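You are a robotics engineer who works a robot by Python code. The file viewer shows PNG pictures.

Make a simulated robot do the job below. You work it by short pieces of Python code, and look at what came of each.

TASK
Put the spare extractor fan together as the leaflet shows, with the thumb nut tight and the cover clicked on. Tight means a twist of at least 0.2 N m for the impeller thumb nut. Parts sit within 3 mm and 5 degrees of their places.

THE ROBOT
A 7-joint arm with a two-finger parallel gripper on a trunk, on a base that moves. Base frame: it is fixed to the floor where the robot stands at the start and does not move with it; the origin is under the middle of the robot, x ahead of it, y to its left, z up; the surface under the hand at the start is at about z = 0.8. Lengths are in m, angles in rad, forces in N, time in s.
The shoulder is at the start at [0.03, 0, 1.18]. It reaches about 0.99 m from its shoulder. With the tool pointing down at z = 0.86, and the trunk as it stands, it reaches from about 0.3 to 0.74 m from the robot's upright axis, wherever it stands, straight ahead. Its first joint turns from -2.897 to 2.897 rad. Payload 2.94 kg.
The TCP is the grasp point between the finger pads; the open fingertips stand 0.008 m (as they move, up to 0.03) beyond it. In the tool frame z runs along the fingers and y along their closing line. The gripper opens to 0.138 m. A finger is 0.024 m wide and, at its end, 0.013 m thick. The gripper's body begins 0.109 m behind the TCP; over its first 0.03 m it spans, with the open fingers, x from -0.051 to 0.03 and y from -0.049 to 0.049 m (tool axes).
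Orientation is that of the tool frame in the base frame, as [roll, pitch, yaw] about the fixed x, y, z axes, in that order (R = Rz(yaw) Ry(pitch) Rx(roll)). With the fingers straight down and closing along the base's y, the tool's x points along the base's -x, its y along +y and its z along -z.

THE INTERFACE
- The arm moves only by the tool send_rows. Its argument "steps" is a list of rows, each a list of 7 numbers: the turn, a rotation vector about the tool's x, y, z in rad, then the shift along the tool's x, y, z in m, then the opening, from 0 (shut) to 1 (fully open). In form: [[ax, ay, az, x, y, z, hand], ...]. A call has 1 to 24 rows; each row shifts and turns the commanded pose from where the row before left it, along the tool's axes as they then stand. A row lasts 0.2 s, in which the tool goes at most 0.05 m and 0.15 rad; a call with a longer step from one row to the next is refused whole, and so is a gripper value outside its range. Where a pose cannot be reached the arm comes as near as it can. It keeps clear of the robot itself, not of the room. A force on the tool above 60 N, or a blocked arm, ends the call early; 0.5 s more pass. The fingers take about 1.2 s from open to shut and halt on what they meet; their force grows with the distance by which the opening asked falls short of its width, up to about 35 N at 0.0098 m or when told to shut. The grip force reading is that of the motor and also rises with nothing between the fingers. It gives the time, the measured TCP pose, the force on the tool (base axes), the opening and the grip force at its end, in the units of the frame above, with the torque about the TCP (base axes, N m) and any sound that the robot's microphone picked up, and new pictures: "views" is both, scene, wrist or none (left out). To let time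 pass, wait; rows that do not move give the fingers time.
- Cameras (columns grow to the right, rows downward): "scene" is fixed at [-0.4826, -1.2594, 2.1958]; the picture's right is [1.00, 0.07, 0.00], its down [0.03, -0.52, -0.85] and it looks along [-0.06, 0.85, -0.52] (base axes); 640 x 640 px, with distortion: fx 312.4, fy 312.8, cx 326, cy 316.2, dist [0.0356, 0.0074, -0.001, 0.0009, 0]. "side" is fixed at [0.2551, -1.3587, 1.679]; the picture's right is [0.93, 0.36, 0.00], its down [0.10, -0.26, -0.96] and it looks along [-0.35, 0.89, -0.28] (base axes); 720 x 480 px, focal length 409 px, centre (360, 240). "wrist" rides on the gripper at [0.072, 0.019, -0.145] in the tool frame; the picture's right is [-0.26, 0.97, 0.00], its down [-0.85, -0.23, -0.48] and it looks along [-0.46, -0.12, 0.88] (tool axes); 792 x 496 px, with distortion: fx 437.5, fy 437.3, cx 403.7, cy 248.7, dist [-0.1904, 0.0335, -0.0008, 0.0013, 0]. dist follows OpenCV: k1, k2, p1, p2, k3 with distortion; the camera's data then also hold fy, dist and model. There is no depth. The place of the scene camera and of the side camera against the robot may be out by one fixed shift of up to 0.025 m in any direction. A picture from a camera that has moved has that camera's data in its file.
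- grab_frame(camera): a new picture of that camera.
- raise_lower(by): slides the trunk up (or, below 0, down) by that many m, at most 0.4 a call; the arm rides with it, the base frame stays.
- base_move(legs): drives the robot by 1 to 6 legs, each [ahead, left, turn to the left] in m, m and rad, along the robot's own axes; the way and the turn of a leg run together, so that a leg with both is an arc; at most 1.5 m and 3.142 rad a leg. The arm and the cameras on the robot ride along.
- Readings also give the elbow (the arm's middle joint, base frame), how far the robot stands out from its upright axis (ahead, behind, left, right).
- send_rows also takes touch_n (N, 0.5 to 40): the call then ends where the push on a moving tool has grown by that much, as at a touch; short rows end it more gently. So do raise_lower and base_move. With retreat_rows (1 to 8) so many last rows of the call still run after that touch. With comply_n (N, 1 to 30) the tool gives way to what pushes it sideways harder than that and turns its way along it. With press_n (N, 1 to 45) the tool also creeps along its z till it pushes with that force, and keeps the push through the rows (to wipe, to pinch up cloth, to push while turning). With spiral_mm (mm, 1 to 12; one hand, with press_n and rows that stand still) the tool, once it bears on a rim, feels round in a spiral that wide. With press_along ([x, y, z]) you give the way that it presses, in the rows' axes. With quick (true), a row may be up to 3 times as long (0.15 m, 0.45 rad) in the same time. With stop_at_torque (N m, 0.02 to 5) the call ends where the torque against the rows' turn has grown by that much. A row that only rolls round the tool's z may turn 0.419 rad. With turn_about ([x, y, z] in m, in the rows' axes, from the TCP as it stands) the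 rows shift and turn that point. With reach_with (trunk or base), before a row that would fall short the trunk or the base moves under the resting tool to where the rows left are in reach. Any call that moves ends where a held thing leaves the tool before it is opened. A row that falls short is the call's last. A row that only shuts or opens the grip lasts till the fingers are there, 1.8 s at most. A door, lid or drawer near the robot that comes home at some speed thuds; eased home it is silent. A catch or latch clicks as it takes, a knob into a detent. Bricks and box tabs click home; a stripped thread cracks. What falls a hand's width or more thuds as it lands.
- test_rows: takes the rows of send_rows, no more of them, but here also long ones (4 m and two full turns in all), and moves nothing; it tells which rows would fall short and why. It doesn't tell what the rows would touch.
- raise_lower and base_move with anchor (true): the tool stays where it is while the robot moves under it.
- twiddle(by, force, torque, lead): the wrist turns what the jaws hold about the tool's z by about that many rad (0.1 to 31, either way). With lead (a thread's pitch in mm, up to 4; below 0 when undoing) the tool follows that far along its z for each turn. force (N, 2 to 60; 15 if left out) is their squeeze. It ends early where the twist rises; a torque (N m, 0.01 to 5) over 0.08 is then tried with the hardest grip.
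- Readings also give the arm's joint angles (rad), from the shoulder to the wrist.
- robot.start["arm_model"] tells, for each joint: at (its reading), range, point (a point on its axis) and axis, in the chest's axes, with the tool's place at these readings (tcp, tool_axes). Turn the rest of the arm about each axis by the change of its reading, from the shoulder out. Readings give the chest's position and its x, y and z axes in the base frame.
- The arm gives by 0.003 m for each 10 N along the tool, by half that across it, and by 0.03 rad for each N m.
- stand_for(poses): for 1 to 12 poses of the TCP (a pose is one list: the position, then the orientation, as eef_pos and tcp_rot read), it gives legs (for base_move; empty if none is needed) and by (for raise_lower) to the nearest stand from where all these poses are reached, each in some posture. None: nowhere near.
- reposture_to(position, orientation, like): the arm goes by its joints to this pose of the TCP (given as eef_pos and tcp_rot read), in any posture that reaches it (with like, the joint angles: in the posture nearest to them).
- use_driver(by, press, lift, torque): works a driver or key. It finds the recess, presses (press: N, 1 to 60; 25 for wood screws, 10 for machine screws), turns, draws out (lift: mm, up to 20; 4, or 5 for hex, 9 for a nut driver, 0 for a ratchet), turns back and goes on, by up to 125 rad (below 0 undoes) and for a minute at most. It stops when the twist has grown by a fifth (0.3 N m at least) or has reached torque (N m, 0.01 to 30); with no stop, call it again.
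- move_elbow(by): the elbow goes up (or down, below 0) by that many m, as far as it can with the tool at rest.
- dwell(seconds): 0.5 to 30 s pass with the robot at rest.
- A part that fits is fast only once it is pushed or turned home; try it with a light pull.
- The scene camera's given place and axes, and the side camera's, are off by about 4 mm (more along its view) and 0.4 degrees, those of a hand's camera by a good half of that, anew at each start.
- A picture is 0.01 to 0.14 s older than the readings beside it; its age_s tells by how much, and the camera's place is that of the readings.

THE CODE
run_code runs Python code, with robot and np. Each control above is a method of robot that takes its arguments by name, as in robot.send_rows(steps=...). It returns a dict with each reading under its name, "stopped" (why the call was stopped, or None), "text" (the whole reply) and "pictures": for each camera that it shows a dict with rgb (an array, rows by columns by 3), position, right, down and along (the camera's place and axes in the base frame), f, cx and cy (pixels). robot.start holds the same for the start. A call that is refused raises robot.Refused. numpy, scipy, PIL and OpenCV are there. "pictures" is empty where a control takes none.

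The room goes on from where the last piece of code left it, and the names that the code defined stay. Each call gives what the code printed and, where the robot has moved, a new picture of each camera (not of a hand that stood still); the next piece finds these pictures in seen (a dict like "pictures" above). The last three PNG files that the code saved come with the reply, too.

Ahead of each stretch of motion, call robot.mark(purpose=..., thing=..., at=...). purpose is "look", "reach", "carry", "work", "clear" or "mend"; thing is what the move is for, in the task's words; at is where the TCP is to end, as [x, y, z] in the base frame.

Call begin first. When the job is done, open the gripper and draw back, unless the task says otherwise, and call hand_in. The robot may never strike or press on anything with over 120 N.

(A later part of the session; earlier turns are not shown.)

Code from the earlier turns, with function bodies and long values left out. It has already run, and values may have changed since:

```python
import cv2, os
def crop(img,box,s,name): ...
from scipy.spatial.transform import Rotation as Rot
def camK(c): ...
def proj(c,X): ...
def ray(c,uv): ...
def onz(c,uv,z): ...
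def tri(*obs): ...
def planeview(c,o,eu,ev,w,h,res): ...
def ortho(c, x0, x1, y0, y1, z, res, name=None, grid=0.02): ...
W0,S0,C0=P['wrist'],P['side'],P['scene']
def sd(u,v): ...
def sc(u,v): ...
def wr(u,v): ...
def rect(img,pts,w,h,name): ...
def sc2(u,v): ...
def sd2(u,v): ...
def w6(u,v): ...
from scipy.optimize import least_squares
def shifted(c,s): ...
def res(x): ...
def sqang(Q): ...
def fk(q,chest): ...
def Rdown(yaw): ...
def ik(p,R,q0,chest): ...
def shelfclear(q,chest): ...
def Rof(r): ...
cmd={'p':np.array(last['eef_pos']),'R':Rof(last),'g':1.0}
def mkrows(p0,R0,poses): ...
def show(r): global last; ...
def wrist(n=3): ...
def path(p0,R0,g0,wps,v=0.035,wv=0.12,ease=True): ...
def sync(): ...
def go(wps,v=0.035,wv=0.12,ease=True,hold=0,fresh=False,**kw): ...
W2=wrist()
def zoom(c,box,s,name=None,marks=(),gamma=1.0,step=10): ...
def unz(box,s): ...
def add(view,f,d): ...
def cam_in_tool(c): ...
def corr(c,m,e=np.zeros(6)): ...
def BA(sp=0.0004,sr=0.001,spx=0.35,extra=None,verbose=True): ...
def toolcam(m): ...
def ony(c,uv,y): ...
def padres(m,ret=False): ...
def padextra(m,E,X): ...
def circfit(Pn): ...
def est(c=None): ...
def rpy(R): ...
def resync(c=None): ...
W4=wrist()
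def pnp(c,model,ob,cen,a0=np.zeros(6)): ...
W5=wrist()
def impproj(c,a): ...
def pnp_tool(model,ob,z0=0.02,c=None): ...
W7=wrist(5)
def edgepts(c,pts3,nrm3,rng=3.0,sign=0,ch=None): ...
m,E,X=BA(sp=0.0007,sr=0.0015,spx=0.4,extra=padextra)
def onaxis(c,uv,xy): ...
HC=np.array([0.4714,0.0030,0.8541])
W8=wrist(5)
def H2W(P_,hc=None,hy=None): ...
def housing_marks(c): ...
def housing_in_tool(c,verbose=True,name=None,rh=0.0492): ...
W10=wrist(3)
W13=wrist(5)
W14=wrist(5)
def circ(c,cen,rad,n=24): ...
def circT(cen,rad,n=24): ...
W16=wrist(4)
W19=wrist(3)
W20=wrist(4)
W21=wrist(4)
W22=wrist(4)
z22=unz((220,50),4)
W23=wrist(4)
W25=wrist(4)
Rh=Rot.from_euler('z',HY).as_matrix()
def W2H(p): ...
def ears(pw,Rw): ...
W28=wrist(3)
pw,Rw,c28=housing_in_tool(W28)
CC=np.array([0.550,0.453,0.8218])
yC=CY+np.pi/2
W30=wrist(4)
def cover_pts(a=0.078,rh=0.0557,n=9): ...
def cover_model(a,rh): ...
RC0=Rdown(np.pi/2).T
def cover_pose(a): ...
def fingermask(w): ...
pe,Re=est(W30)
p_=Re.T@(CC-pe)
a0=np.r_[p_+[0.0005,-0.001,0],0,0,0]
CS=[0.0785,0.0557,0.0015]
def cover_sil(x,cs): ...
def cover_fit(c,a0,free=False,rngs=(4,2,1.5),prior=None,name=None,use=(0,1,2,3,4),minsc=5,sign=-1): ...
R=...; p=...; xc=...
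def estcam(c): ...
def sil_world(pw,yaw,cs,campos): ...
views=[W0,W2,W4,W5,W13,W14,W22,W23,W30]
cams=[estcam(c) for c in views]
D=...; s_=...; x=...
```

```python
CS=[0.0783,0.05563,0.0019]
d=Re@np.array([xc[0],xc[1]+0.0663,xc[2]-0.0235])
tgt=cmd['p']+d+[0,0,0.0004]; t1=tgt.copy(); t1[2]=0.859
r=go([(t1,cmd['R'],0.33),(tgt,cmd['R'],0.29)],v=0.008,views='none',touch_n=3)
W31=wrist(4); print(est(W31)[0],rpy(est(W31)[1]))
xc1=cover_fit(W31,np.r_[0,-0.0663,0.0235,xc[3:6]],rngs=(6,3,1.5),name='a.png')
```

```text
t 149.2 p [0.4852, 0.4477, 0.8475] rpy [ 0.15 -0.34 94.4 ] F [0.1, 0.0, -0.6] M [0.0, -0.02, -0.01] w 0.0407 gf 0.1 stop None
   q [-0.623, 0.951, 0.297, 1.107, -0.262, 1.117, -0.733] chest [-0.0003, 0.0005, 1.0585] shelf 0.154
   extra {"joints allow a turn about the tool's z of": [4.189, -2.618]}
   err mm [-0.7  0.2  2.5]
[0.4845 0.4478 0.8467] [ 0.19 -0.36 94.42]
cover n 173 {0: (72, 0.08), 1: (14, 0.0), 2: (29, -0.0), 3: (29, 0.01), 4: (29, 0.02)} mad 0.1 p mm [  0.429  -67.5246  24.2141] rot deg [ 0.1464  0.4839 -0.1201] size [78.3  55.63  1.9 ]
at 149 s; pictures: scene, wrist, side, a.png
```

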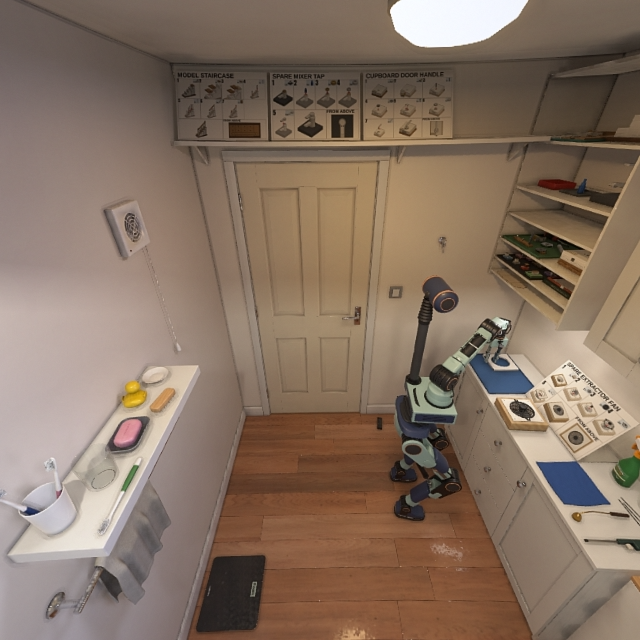

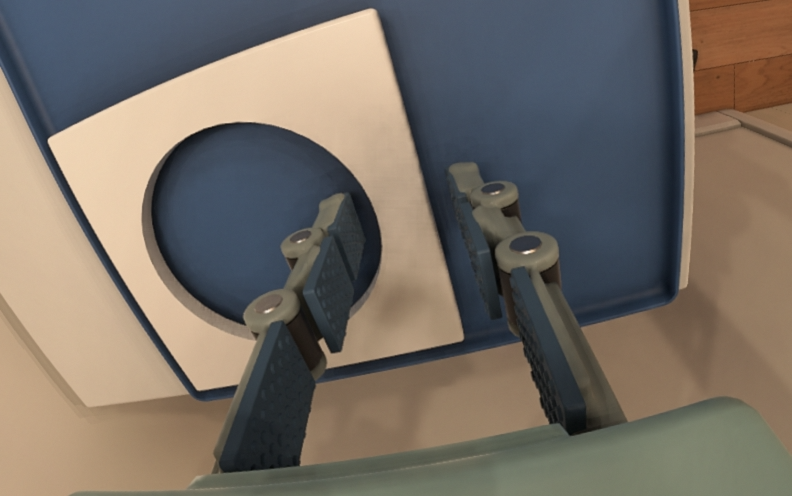

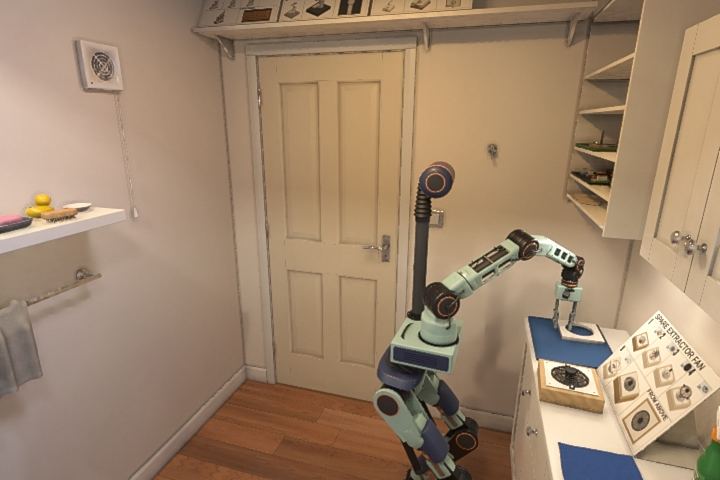

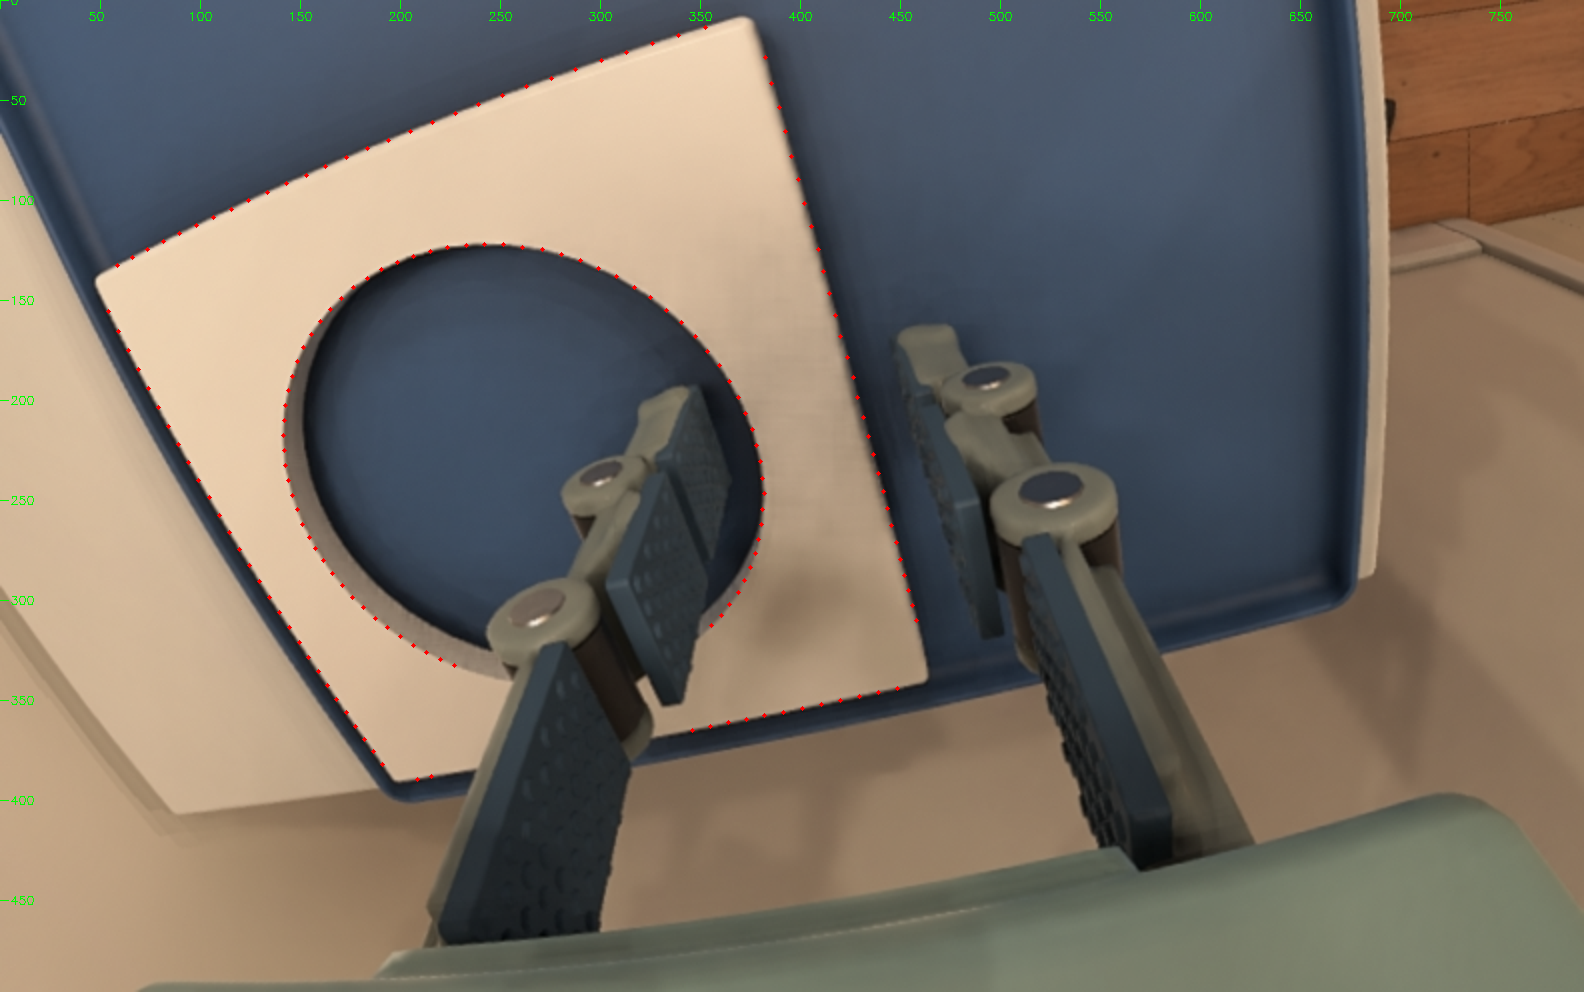

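```python
pg=cmd['p']+cmd['R']@np.array([0.0004,-0.0012,0.0012])
rows=mkrows(cmd['p'],cmd['R'],[(pg,cmd['R'],0.24),(pg,cmd['R'],0.05)])
r=show(robot.send_rows(steps=rows)); cmd['p']=pg; cmd['g']=0.05; g=0.05
W32=wrist(3)
xc2=cover_fit(W32,np.r_[0,-0.0663,0.023,xc[3:6]],rngs=(5,3,1.5))
if 0.02<r['gripper_width']<0.028 and r['grip_force']>30:
    robot.mark(purpose='carry',thing='cover',at=[0.405,0.002,0.90])
    r=go([(pg+[-0.001,-0.001,0.012],cmd['R'],g),(pg+[-0.008,-0.006,0.032],cmd['R'],g)],v=0.012,views='none')
    W33=wrist(3)
    xc3=cover_fit(W33,xc2,rngs=(8,4,2,1.5),name='a.png')
```

```text
t 149.9 p [0.4853, 0.4482, 0.8452] rpy [ 0.26 -0.34 94.4 ] F [-0.9, -0.4, 0.7] M [0.05, -0.03, 0.03] w 0.0238 gf 34.8 stop None
   q [-0.623, 0.956, 0.297, 1.101, -0.262, 1.119, -0.735] chest [-0.0003, 0.0005, 1.0585] shelf 0.154
   extra {"joints allow a turn about the tool's z of": [4.189, -2.443]}
cover n 142 {0: (56, 0.08), 1: (15, 0.03), 2: (29, 0.0), 3: (29, 0.01), 4: (13, -0.04)} mad 0.08 p mm [  0.4997 -66.5969  23.4508] rot deg [ 0.1569  0.501  -0.0672] size [78.3  55.63  1.9 ]
t 151.0 p [0.4766, 0.4422, 0.8776] rpy [ 0.26 -0.34 94.4 ] F [-0.4, -1.4, -0.5] M [0.0, 0.04, 0.0] w 0.0238 gf 34.9 stop None
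   q [-0.613, 0.887, 0.305, 1.14, -0.251, 1.148, -0.733] chest [-0.0003, 0.0005, 1.0585] shelf 0.137
   extra {"joints allow a turn about the tool's z of": [4.189, -2.618]}
   err mm [-2.5  1.   1.8]
cover n 142 {0: (56, 0.15), 1: (15, 0.1), 2: (29, 0.01), 3: (29, 0.21), 4: (13, -0.09)} mad 0.11 p mm [  0.5243 -66.5313  23.464 ] rot deg [ 0.076   0.5982 -0.0134] size [78.3  55.63  1.9 ]
at 151 s; pictures: scene, wrist, side, a.png
```

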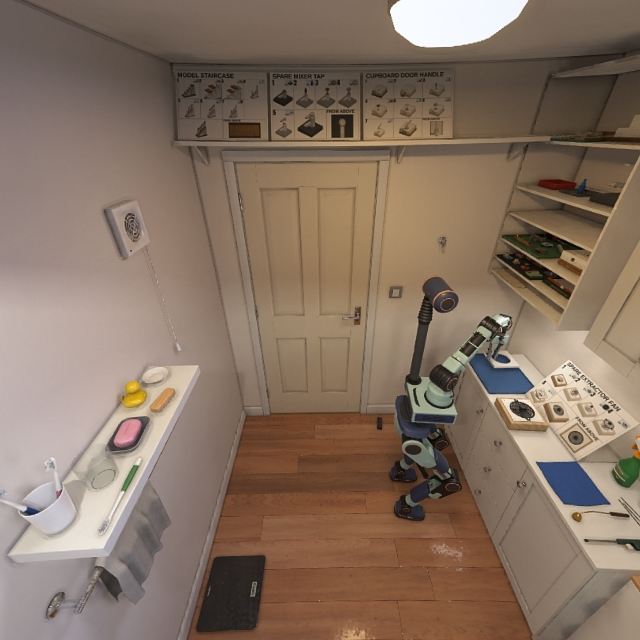

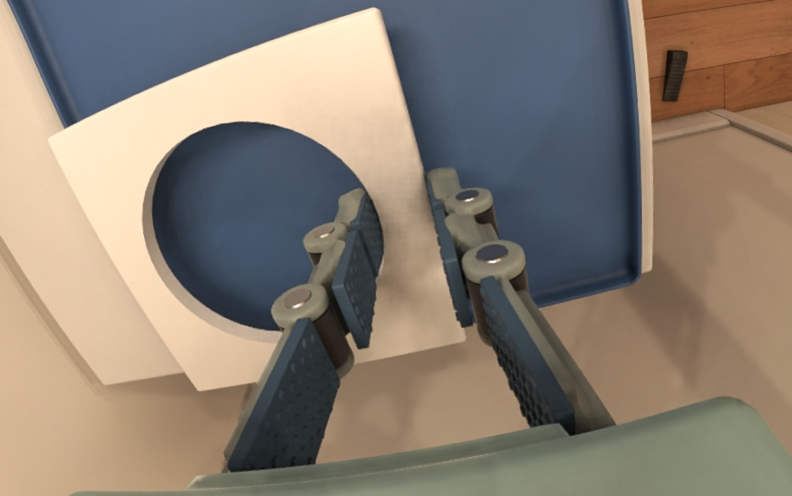

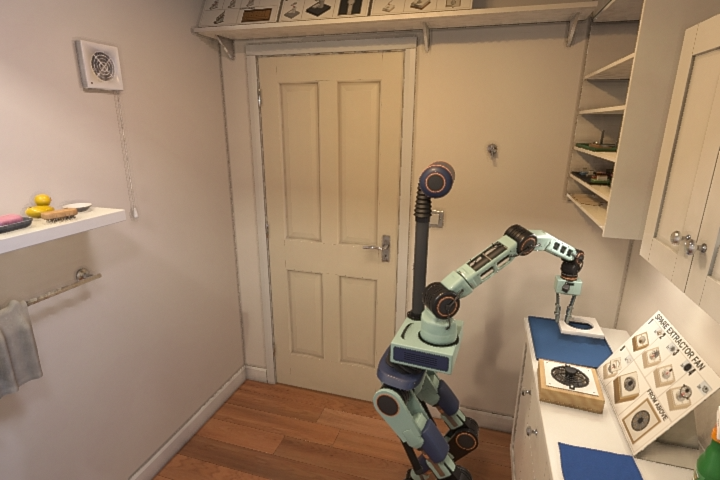

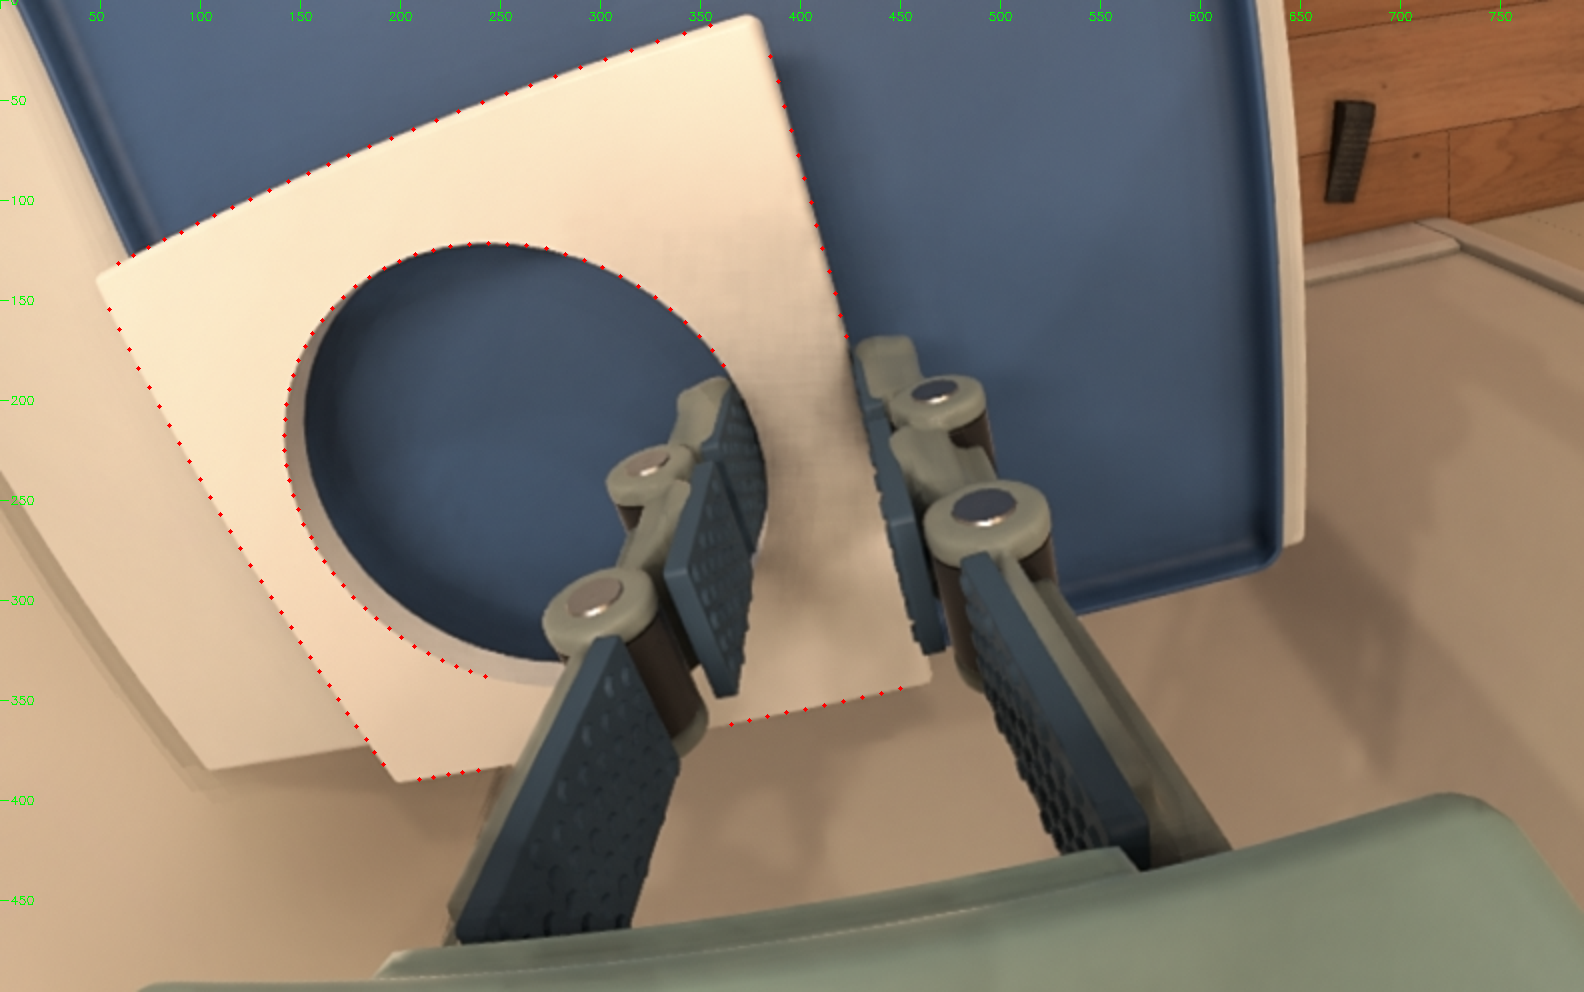

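```python
hv=[W7,W8,W10,W16,W19,W20,W21,W25,W28]; hc=[housing_in_tool(c,verbose=False)[2] for c in hv]
def wood_model(w):
    # w: near, far, right, left offsets, z
    t=np.linspace(-0.083,0.083,40); Pm=[];Nm=[];k=[]
    Pm+=[[-w[0],a,w[4]] for a in t]; Nm+=[[-1,0,0]]*40; k+=[0]*40
    Pm+=[[w[1],a,w[4]] for a in t]; Nm+=[[1,0,0]]*40; k+=[1]*40
    Pm+=[[a,-w[2],w[4]] for a in t]; Nm+=[[0,-1,0]]*40; k+=[2]*40
    Pm+=[[a,w[3],w[4]] for a in t]; Nm+=[[0,1,0]]*40; k+=[3]*40
    return H2W(Pm),H2W(Nm)-HC,np.array(k)
def wood_edges(cc,w,rng,msk):
    Pw,Nw,k=wood_model(w)
    def col(u):
        u=np.clip(np.round(u).astype(int),0,[791,495]); return cc['rgb'][u[:,1],u[:,0]].astype(float)
    uv,sc_=edgepts(cc,Pw,Nw,rng=rng,sign=0,ch=[0,0.5,0.5])
    ci=col(proj(cc,Pw-0.003*Nw)); ii=np.clip(np.round(uv).astype(int),0,[791,495])
    sil=((Pw-cc['position'])*Nw).sum(1)>-0.006
    ok=(sc_>3)&(ci[:,0]-ci[:,2]>55)&(ci[:,0]>130)&(msk[ii[:,1],ii[:,0]]==0)&sil
    tt=proj(cc,Pw+0.001*np.cross(Nw,[0,0,1.]))-proj(cc,Pw); tt/=np.linalg.norm(tt,axis=1,keepdims=True)+1e-12
    return ok,uv,np.stack([-tt[:,1],tt[:,0]],1),k
w=np.array([0.089]*4+[-0.003])
for rng in (6,3,1.5):
    D=[wood_edges(cc,w,rng,cv2.dilate(fingermask(cc['w']),np.ones((13,13),np.uint8))) for cc in hc]
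    def f(w_):
        Pw=wood_model(w_)[0]
        return np.concatenate([((proj(cc,Pw[ok])-uv[ok])*nn[ok]).sum(1)/0.3 for cc,(ok,uv,nn,k) in zip(hc,D)])
    s_=least_squares(f,w,loss='soft_l1',x_scale=0.001); w=s_.x
print(w*1000,np.median(np.abs(s_.fun))*0.3,[np.bincount(d[3][d[0]],minlength=4).tolist() for d in D]); WOOD=w.copy()
# guard knob in the housing frame
print('knob top',W2H(onaxis(c28,z22(735,649),HC[:2]))*1000)
```

```text
[90.0952 90.0964 90.2264 90.2722 -4.0687] 0.11365570725911919 [[40, 15, 40, 0], [16, 12, 26, 35], [15, 19, 27, 35], [6, 12, 33, 32], [6, 13, 33, 33], [16, 6, 30, 30], [23, 23, 23, 29], [16, 14, 26, 35], [16, 15, 26, 35]]
knob top [ 0.0254  0.0935 27.7367]
at 151 s; pictures: none, as the robot has not moved
```

```python
XC=xc2.copy(); TH=np.radians(2.7); HCV=0.018
def tool_for_cover(xfar,yoff,zfar,th,yaw=0):
    """tool pose that puts the middle of the far skirt's lower outer edge at (xfar,yoff,zfar) in the housing frame"""
    Rcw=Rh@Rot.from_euler('z',yaw).as_matrix()@Rot.from_euler('y',th).as_matrix()
    pc=H2W([xfar,yoff,zfar])-Rcw@np.array([0.0783,0,-HCV])
    p,R=cover_pose(XC); Rt=Rcw@R.T
    return pc-Rt@p,Rt
pA,RA=tool_for_cover(0.0787,0,0.006,TH); print(pA,rpy(RA))
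pB,RB=tool_for_cover(0.0787,0,0.040,np.radians(1.0)); print(pB)
wps=[([0.452,0.39,0.905],Rdown(yC-0.01),g),([0.415,0.27,0.932],Rdown(yC-0.03),g),([0.405,0.15,0.938],RB,g),(pB+[0,0.012,0],RB,g),(pB+[0,0.001,-0.008],RA,g),(pA+[0.0015,0,0.002],RA,g)]
print(robot.test_rows(steps=mkrows(cmd['p'],cmd['R'],path(cmd['p'],cmd['R'],g,wps,v=0.027)))['text'], len(path(cmd['p'],cmd['R'],g,wps,v=0.027)))
r=go(wps,v=0.027,views='none')
W34=wrist(4); print(est(W34)[0],rpy(est(W34)[1]))
def cover_in_housing(c,xcov=None,name=None,rngs=(6,3,1.5),verbose=True):
    base=estcam(c); base['position']=base['position']+[0,-0.0007,-0.0012]
    xcov=XC if xcov is None else xcov
    msk=cv2.dilate(fingermask(c['w']),np.ones((13,13),np.uint8))
    p,R=cover_pose(xcov); t=np.linspace(-1,1,12)*0.0795
    out=np.array([[a,-0.0795,0] for a in t]+[[0.0795,a,0] for a in t]+[[-a,0.0795,0] for a in t]+[[-0.0795,-a,0] for a in t])
    cv2.fillPoly(msk,[proj(toolcam(m),p+out@R.T).round().astype(np.int32)],1)
    e=np.zeros(6)
    for rng in rngs:
        cc=corr(base,np.zeros(6),e); ok,uv,nn,k=wood_edges(cc,WOOD,rng,msk); Pw=wood_model(WOOD)[0]
        def f(e_): return np.r_[((proj(corr(base,np.zeros(6),e_),Pw[ok])-uv[ok])*nn[ok]).sum(1)/0.5,e_[:3]/0.0007,e_[3:]/0.0015]
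        s_=least_squares(f,e,loss='soft_l1',x_scale=0.001); e=s_.x
    cc=corr(base,np.zeros(6),e); K,d,Rw_,pw_=camK(cc); K,d,Rt_,pt_=camK(toolcam(m))
    Rw=Rw_.T@Rt_; pw=pw_-Rw@pt_
    pc=pw+Rw@p; Rc=Rw@R
    cor={n:W2H(pc+Rc@np.array([sx*0.0783,sy*0.0783,-HCV])) for n,sx,sy in (('FL',1,1),('FR',1,-1),('NL',-1,1),('NR',-1,-1))}
    eul=Rot.from_matrix(Rh.T@Rc).as_euler('xyz',degrees=True)
    if verbose:
        print('wood n',np.bincount(k[ok],minlength=4),'mad',np.median(np.abs(s_.fun[:-6])*0.5).round(2),'e',e*1000,'tool',pw,rpy(Rw))
        print('cover top centre',W2H(pc)*1000,'rpy',eul); print({n:np.round(v*1000,1).tolist() for n,v in cor.items()})
    if name: zoom(c,(0,0,792,496),2,name,step=50,marks=list(uv[ok])+[proj(cc,HC+[0,0,0.0277])])
    return cor,eul,cc,W2H(pc)
xc4=cover_fit(W34,XC,rngs=(3,1.5),sign=0,name='b.png')
cor,eul,c34,_=cover_in_housing(W34,name='a.png')
```

```text
[0.4074 0.0022 0.9085] [ 2.86 -0.5  90.96]
[0.406  0.0022 0.9383]
every row is in reach 22
t 155.9 p [0.4102, 0.0009, 0.9091] rpy [ 2.84 -0.52 91.25] F [-0.2, 0.6, -0.3] M [0.03, 0.05, 0.01] w 0.0238 gf 34.3 stop None
   q [0.155, 0.244, 0.171, 2.103, -0.044, 0.85, -1.552] chest [-0.0004, 0.0005, 1.0585] shelf 0.169
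   extra {"joints allow a turn about the tool's z of": [5.585, -1.571]}
   err mm [ 1.3 -1.3 -1.4]
[0.4097 0.0013 0.9084] [ 2.89 -0.55 91.24]
cover n 143 {0: (56, 0.12), 1: (15, 0.08), 2: (29, 0.05), 3: (29, 0.1), 4: (14, -0.09)} mad 0.12 p mm [  0.4782 -66.5922  23.5297] rot deg [ 0.1303  0.571  -0.045 ] size [78.3  55.63  1.9 ]
wood n [16  1 32  0] mad 0.06 e [ 0.1035 -0.1842 -0.4089 -0.2832  0.0657 -0.0289] tool [0.4095 0.0003 0.9074] [ 2.89 -0.53 91.24]
cover top centre [ 3.4046 -1.6436 26.5359] rpy [0.0356 2.7357 0.2859]
{'FL': [80.4, 77.1, 4.9], 'FR': [81.1, -79.5, 4.8], 'NL': [-76.1, 76.3, 12.3], 'NR': [-75.3, -80.3, 12.2]}
at 156 s; pictures: scene, wrist, side, b.png, a.png
```

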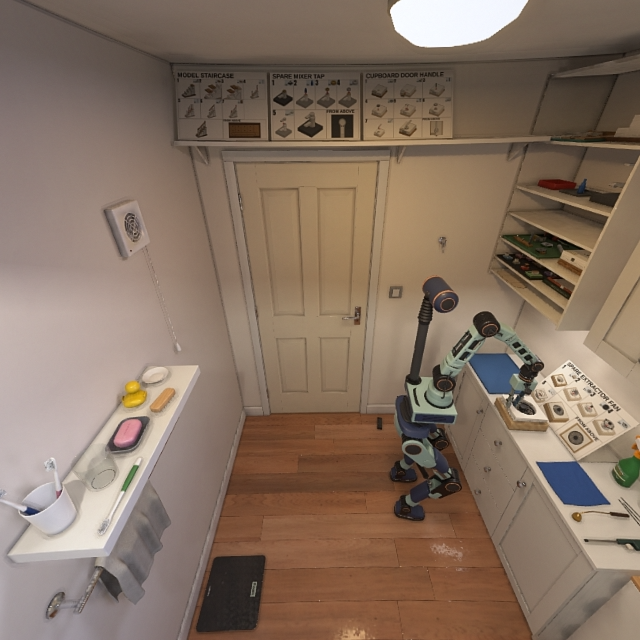

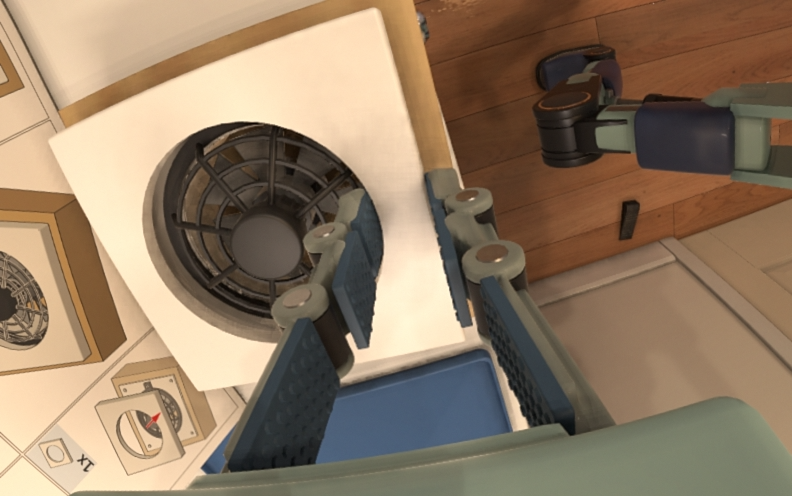

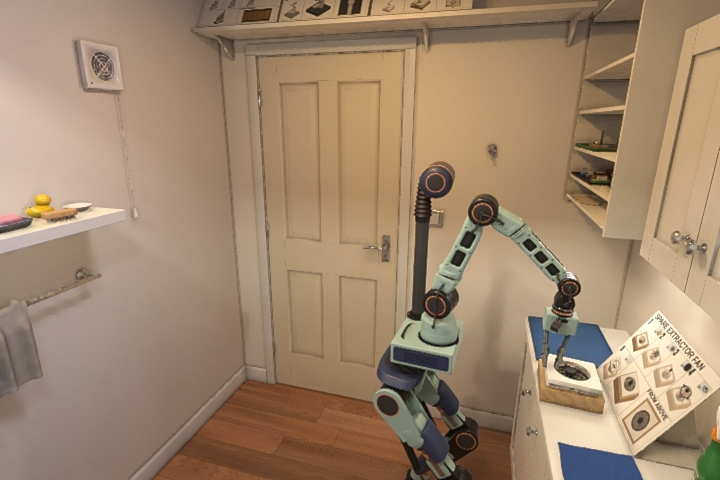

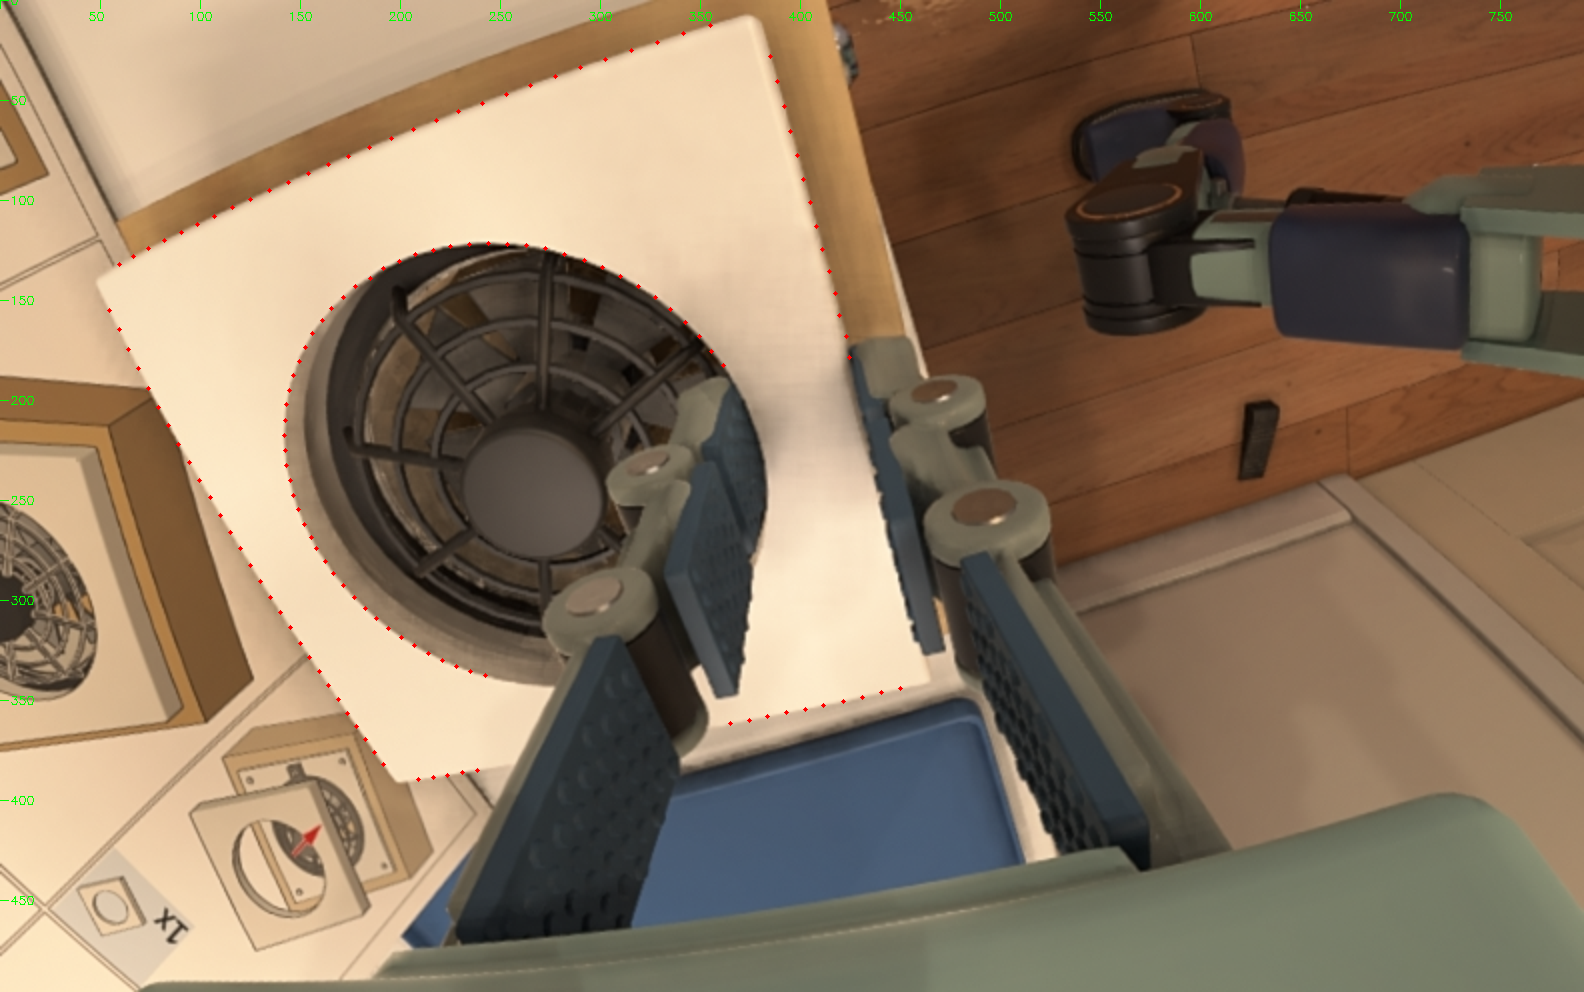

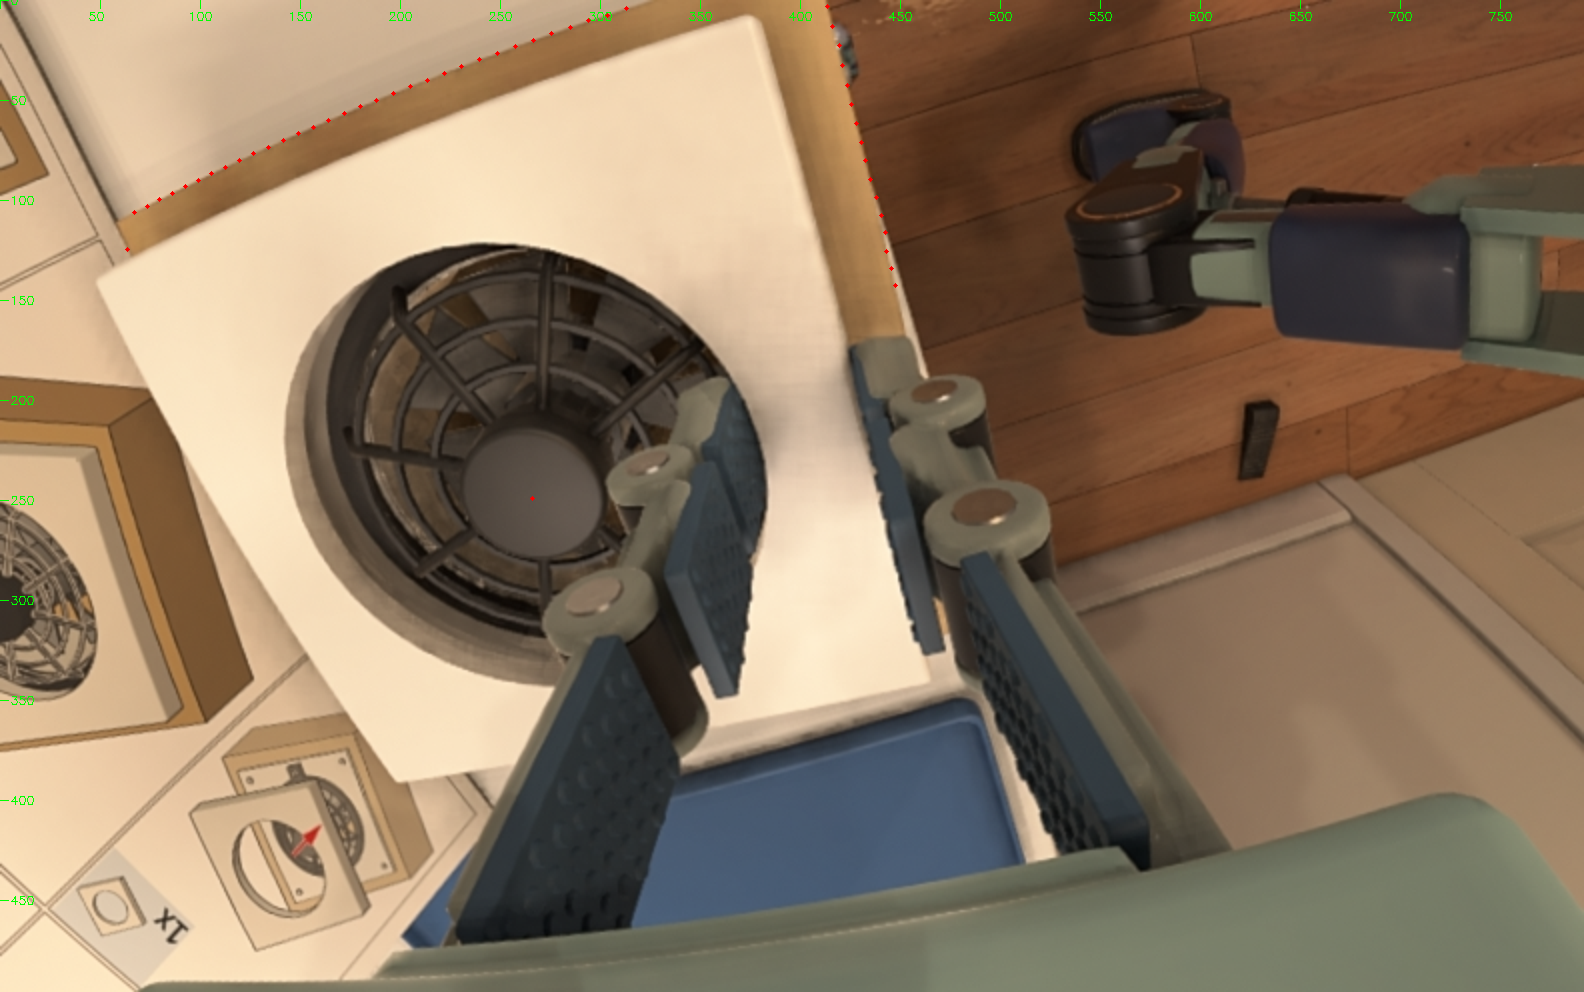

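```python
def cover_corr(cor,eul,xfar=0.0787,dz=0,gain=1.0):
    far=(cor['FL']+cor['FR'])/2; near=(cor['NL']+cor['NR'])/2
    ytcp=near[1]+(far[1]-near[1])*0.08
    d=np.array([xfar-far[0],-ytcp,0])*gain+[0,0,dz]
    return cmd['p']+Rh@d,Rot.from_euler('z',-np.radians(eul[2])*gain).as_matrix()@cmd['R']
pt,Rt=cover_corr(cor,eul,dz=-0.0025)
r=go([(pt,Rt,g)],v=0.002,ease=False,views='none')
W35=wrist(3); cor,eul,c35,_=cover_in_housing(W35,name='a.png')
```

```text
t 156.6 p [0.4071, 0.0034, 0.9068] rpy [ 2.9  -0.46 90.79] F [0.3, 0.9, -1.3] M [0.03, 0.05, -0.01] w 0.0238 gf 34.9 stop None
   q [0.15, 0.243, 0.171, 2.112, -0.044, 0.841, -1.536] chest [-0.0003, 0.0005, 1.0585] shelf 0.171
   extra {"joints allow a turn about the tool's z of": [5.585, -1.571]}
   err mm [ 0.3 -0.7 -1.2]
wood n [15  1 31  0] mad 0.09 e [-0.78   -0.4785  0.0031 -0.336   0.5728 -0.2771] tool [0.4074 0.0026 0.9055] [ 2.9  -0.45 90.73]
cover top centre [ 1.3115  0.1701 24.5666] rpy [-0.0428  2.7456 -0.2295]
{'FL': [79.0, 78.1, 2.8], 'FR': [78.3, -78.5, 2.9], 'NL': [-77.4, 78.8, 10.3], 'NR': [-78.1, -77.8, 10.4]}
at 157 s; pictures: scene, wrist, side, a.png
```

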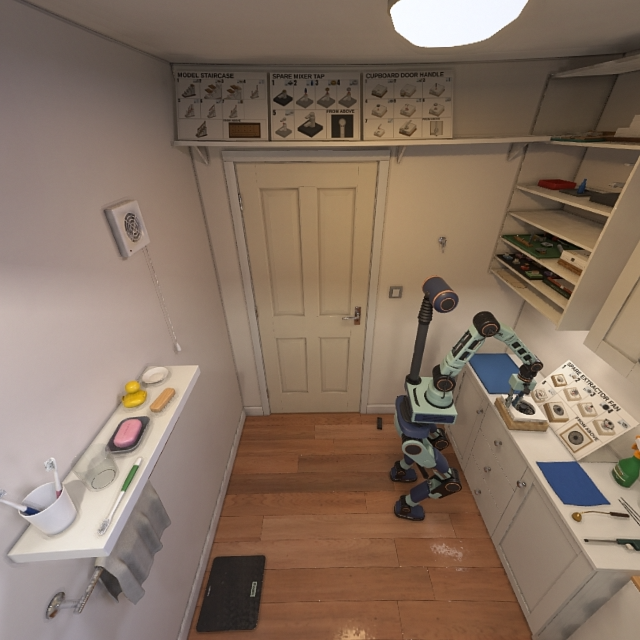

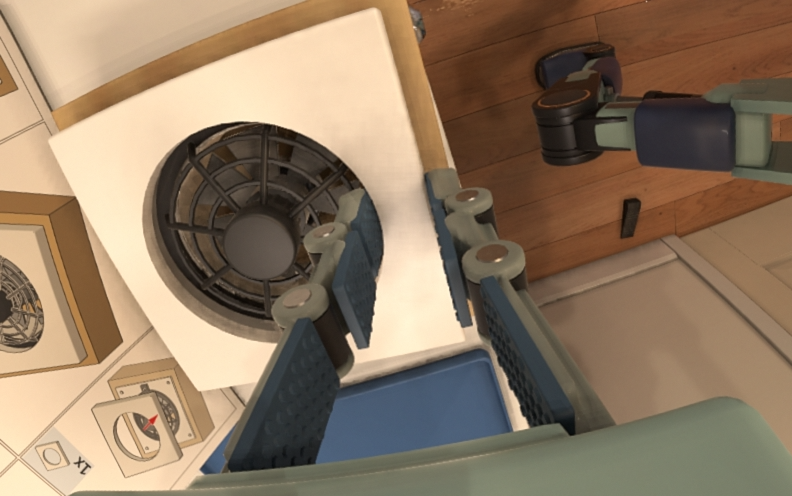

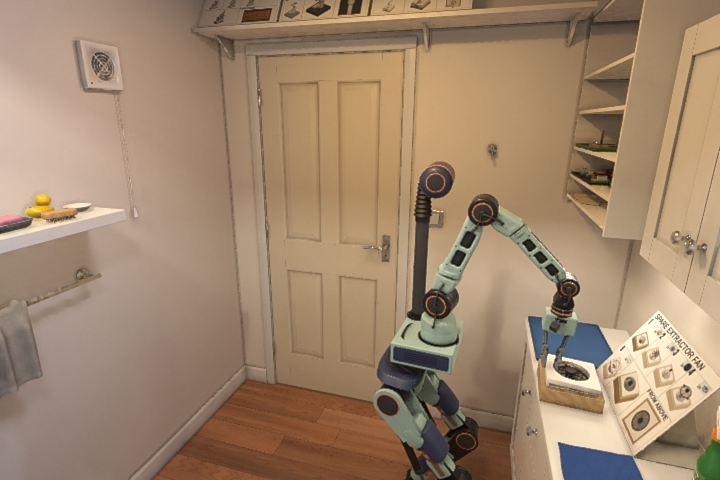

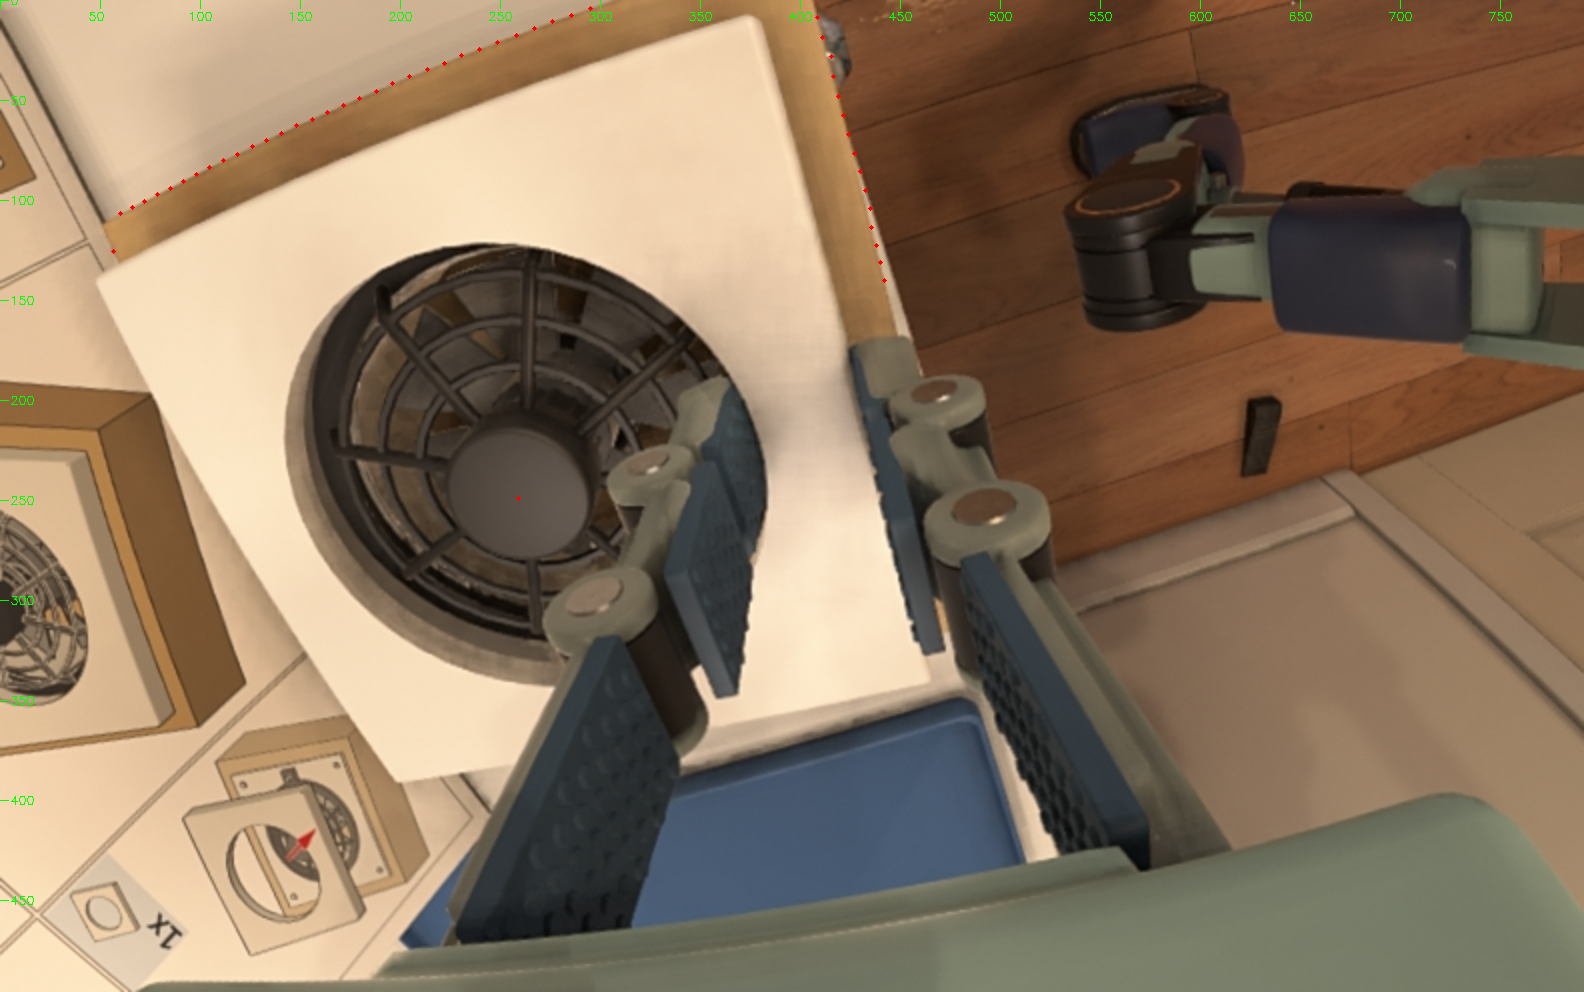

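```python
Rt=Rot.from_euler('z',np.radians(0.12)).as_matrix()@cmd['R']
t0=cmd['p']+np.array([0,-0.0003,-0.001]); t2=t0+[0,0,-0.0075]
r=go([(t0,Rt,g),(t2,Rt,g)],v=0.001,ease=False,views='none',touch_n=2.5)
W36=wrist(3); xc5=cover_fit(W36,XC,rngs=(3,1.5),sign=0); cor,eul,c36,_=cover_in_housing(W36,name='a.png')
zoom(robot.grab_frame(camera='side')['pictures']['side'],(525,345,615,420),12,'b.png');
```

```text
t 159.0 p [0.4072, 0.0027, 0.8998] rpy [ 2.84 -0.57 91.19] F [-0.1, -1.4, 1.5] M [-0.14, -0.27, -0.1] w 0.0238 gf 34.6 stop None
   q [0.15, 0.255, 0.171, 2.121, -0.045, 0.819, -1.541] chest [-0.0005, 0.0004, 1.0585] shelf 0.175
   extra {"joints allow a turn about the tool's z of": [5.585, -1.571]}
   err mm [ 0.4 -1.1  0.3]
cover n 143 {0: (56, 0.12), 1: (15, 0.06), 2: (29, 0.01), 3: (29, 0.11), 4: (14, -0.1)} mad 0.12 p mm [  0.4857 -66.625   23.5304] rot deg [ 0.1518  0.5886 -0.0411] size [78.3  55.63  1.9 ]
wood n [15  1 31  0] mad 0.12 e [-0.6691 -0.479   0.8752 -0.1133  0.3712 -0.741 ] tool [0.4081 0.0021 0.898 ] [ 2.81 -0.56 91.09]
cover top centre [ 2.0212  0.1062 17.2367] rpy [0.0629 2.6517 0.1291]
{'FL': [79.2, 78.6, -4.3], 'FR': [79.6, -78.0, -4.5], 'NL': [-77.2, 78.2, 3.0], 'NR': [-76.9, -78.4, 2.8]}
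at 159 s; pictures: scene, wrist, side, a.png, b.png
```

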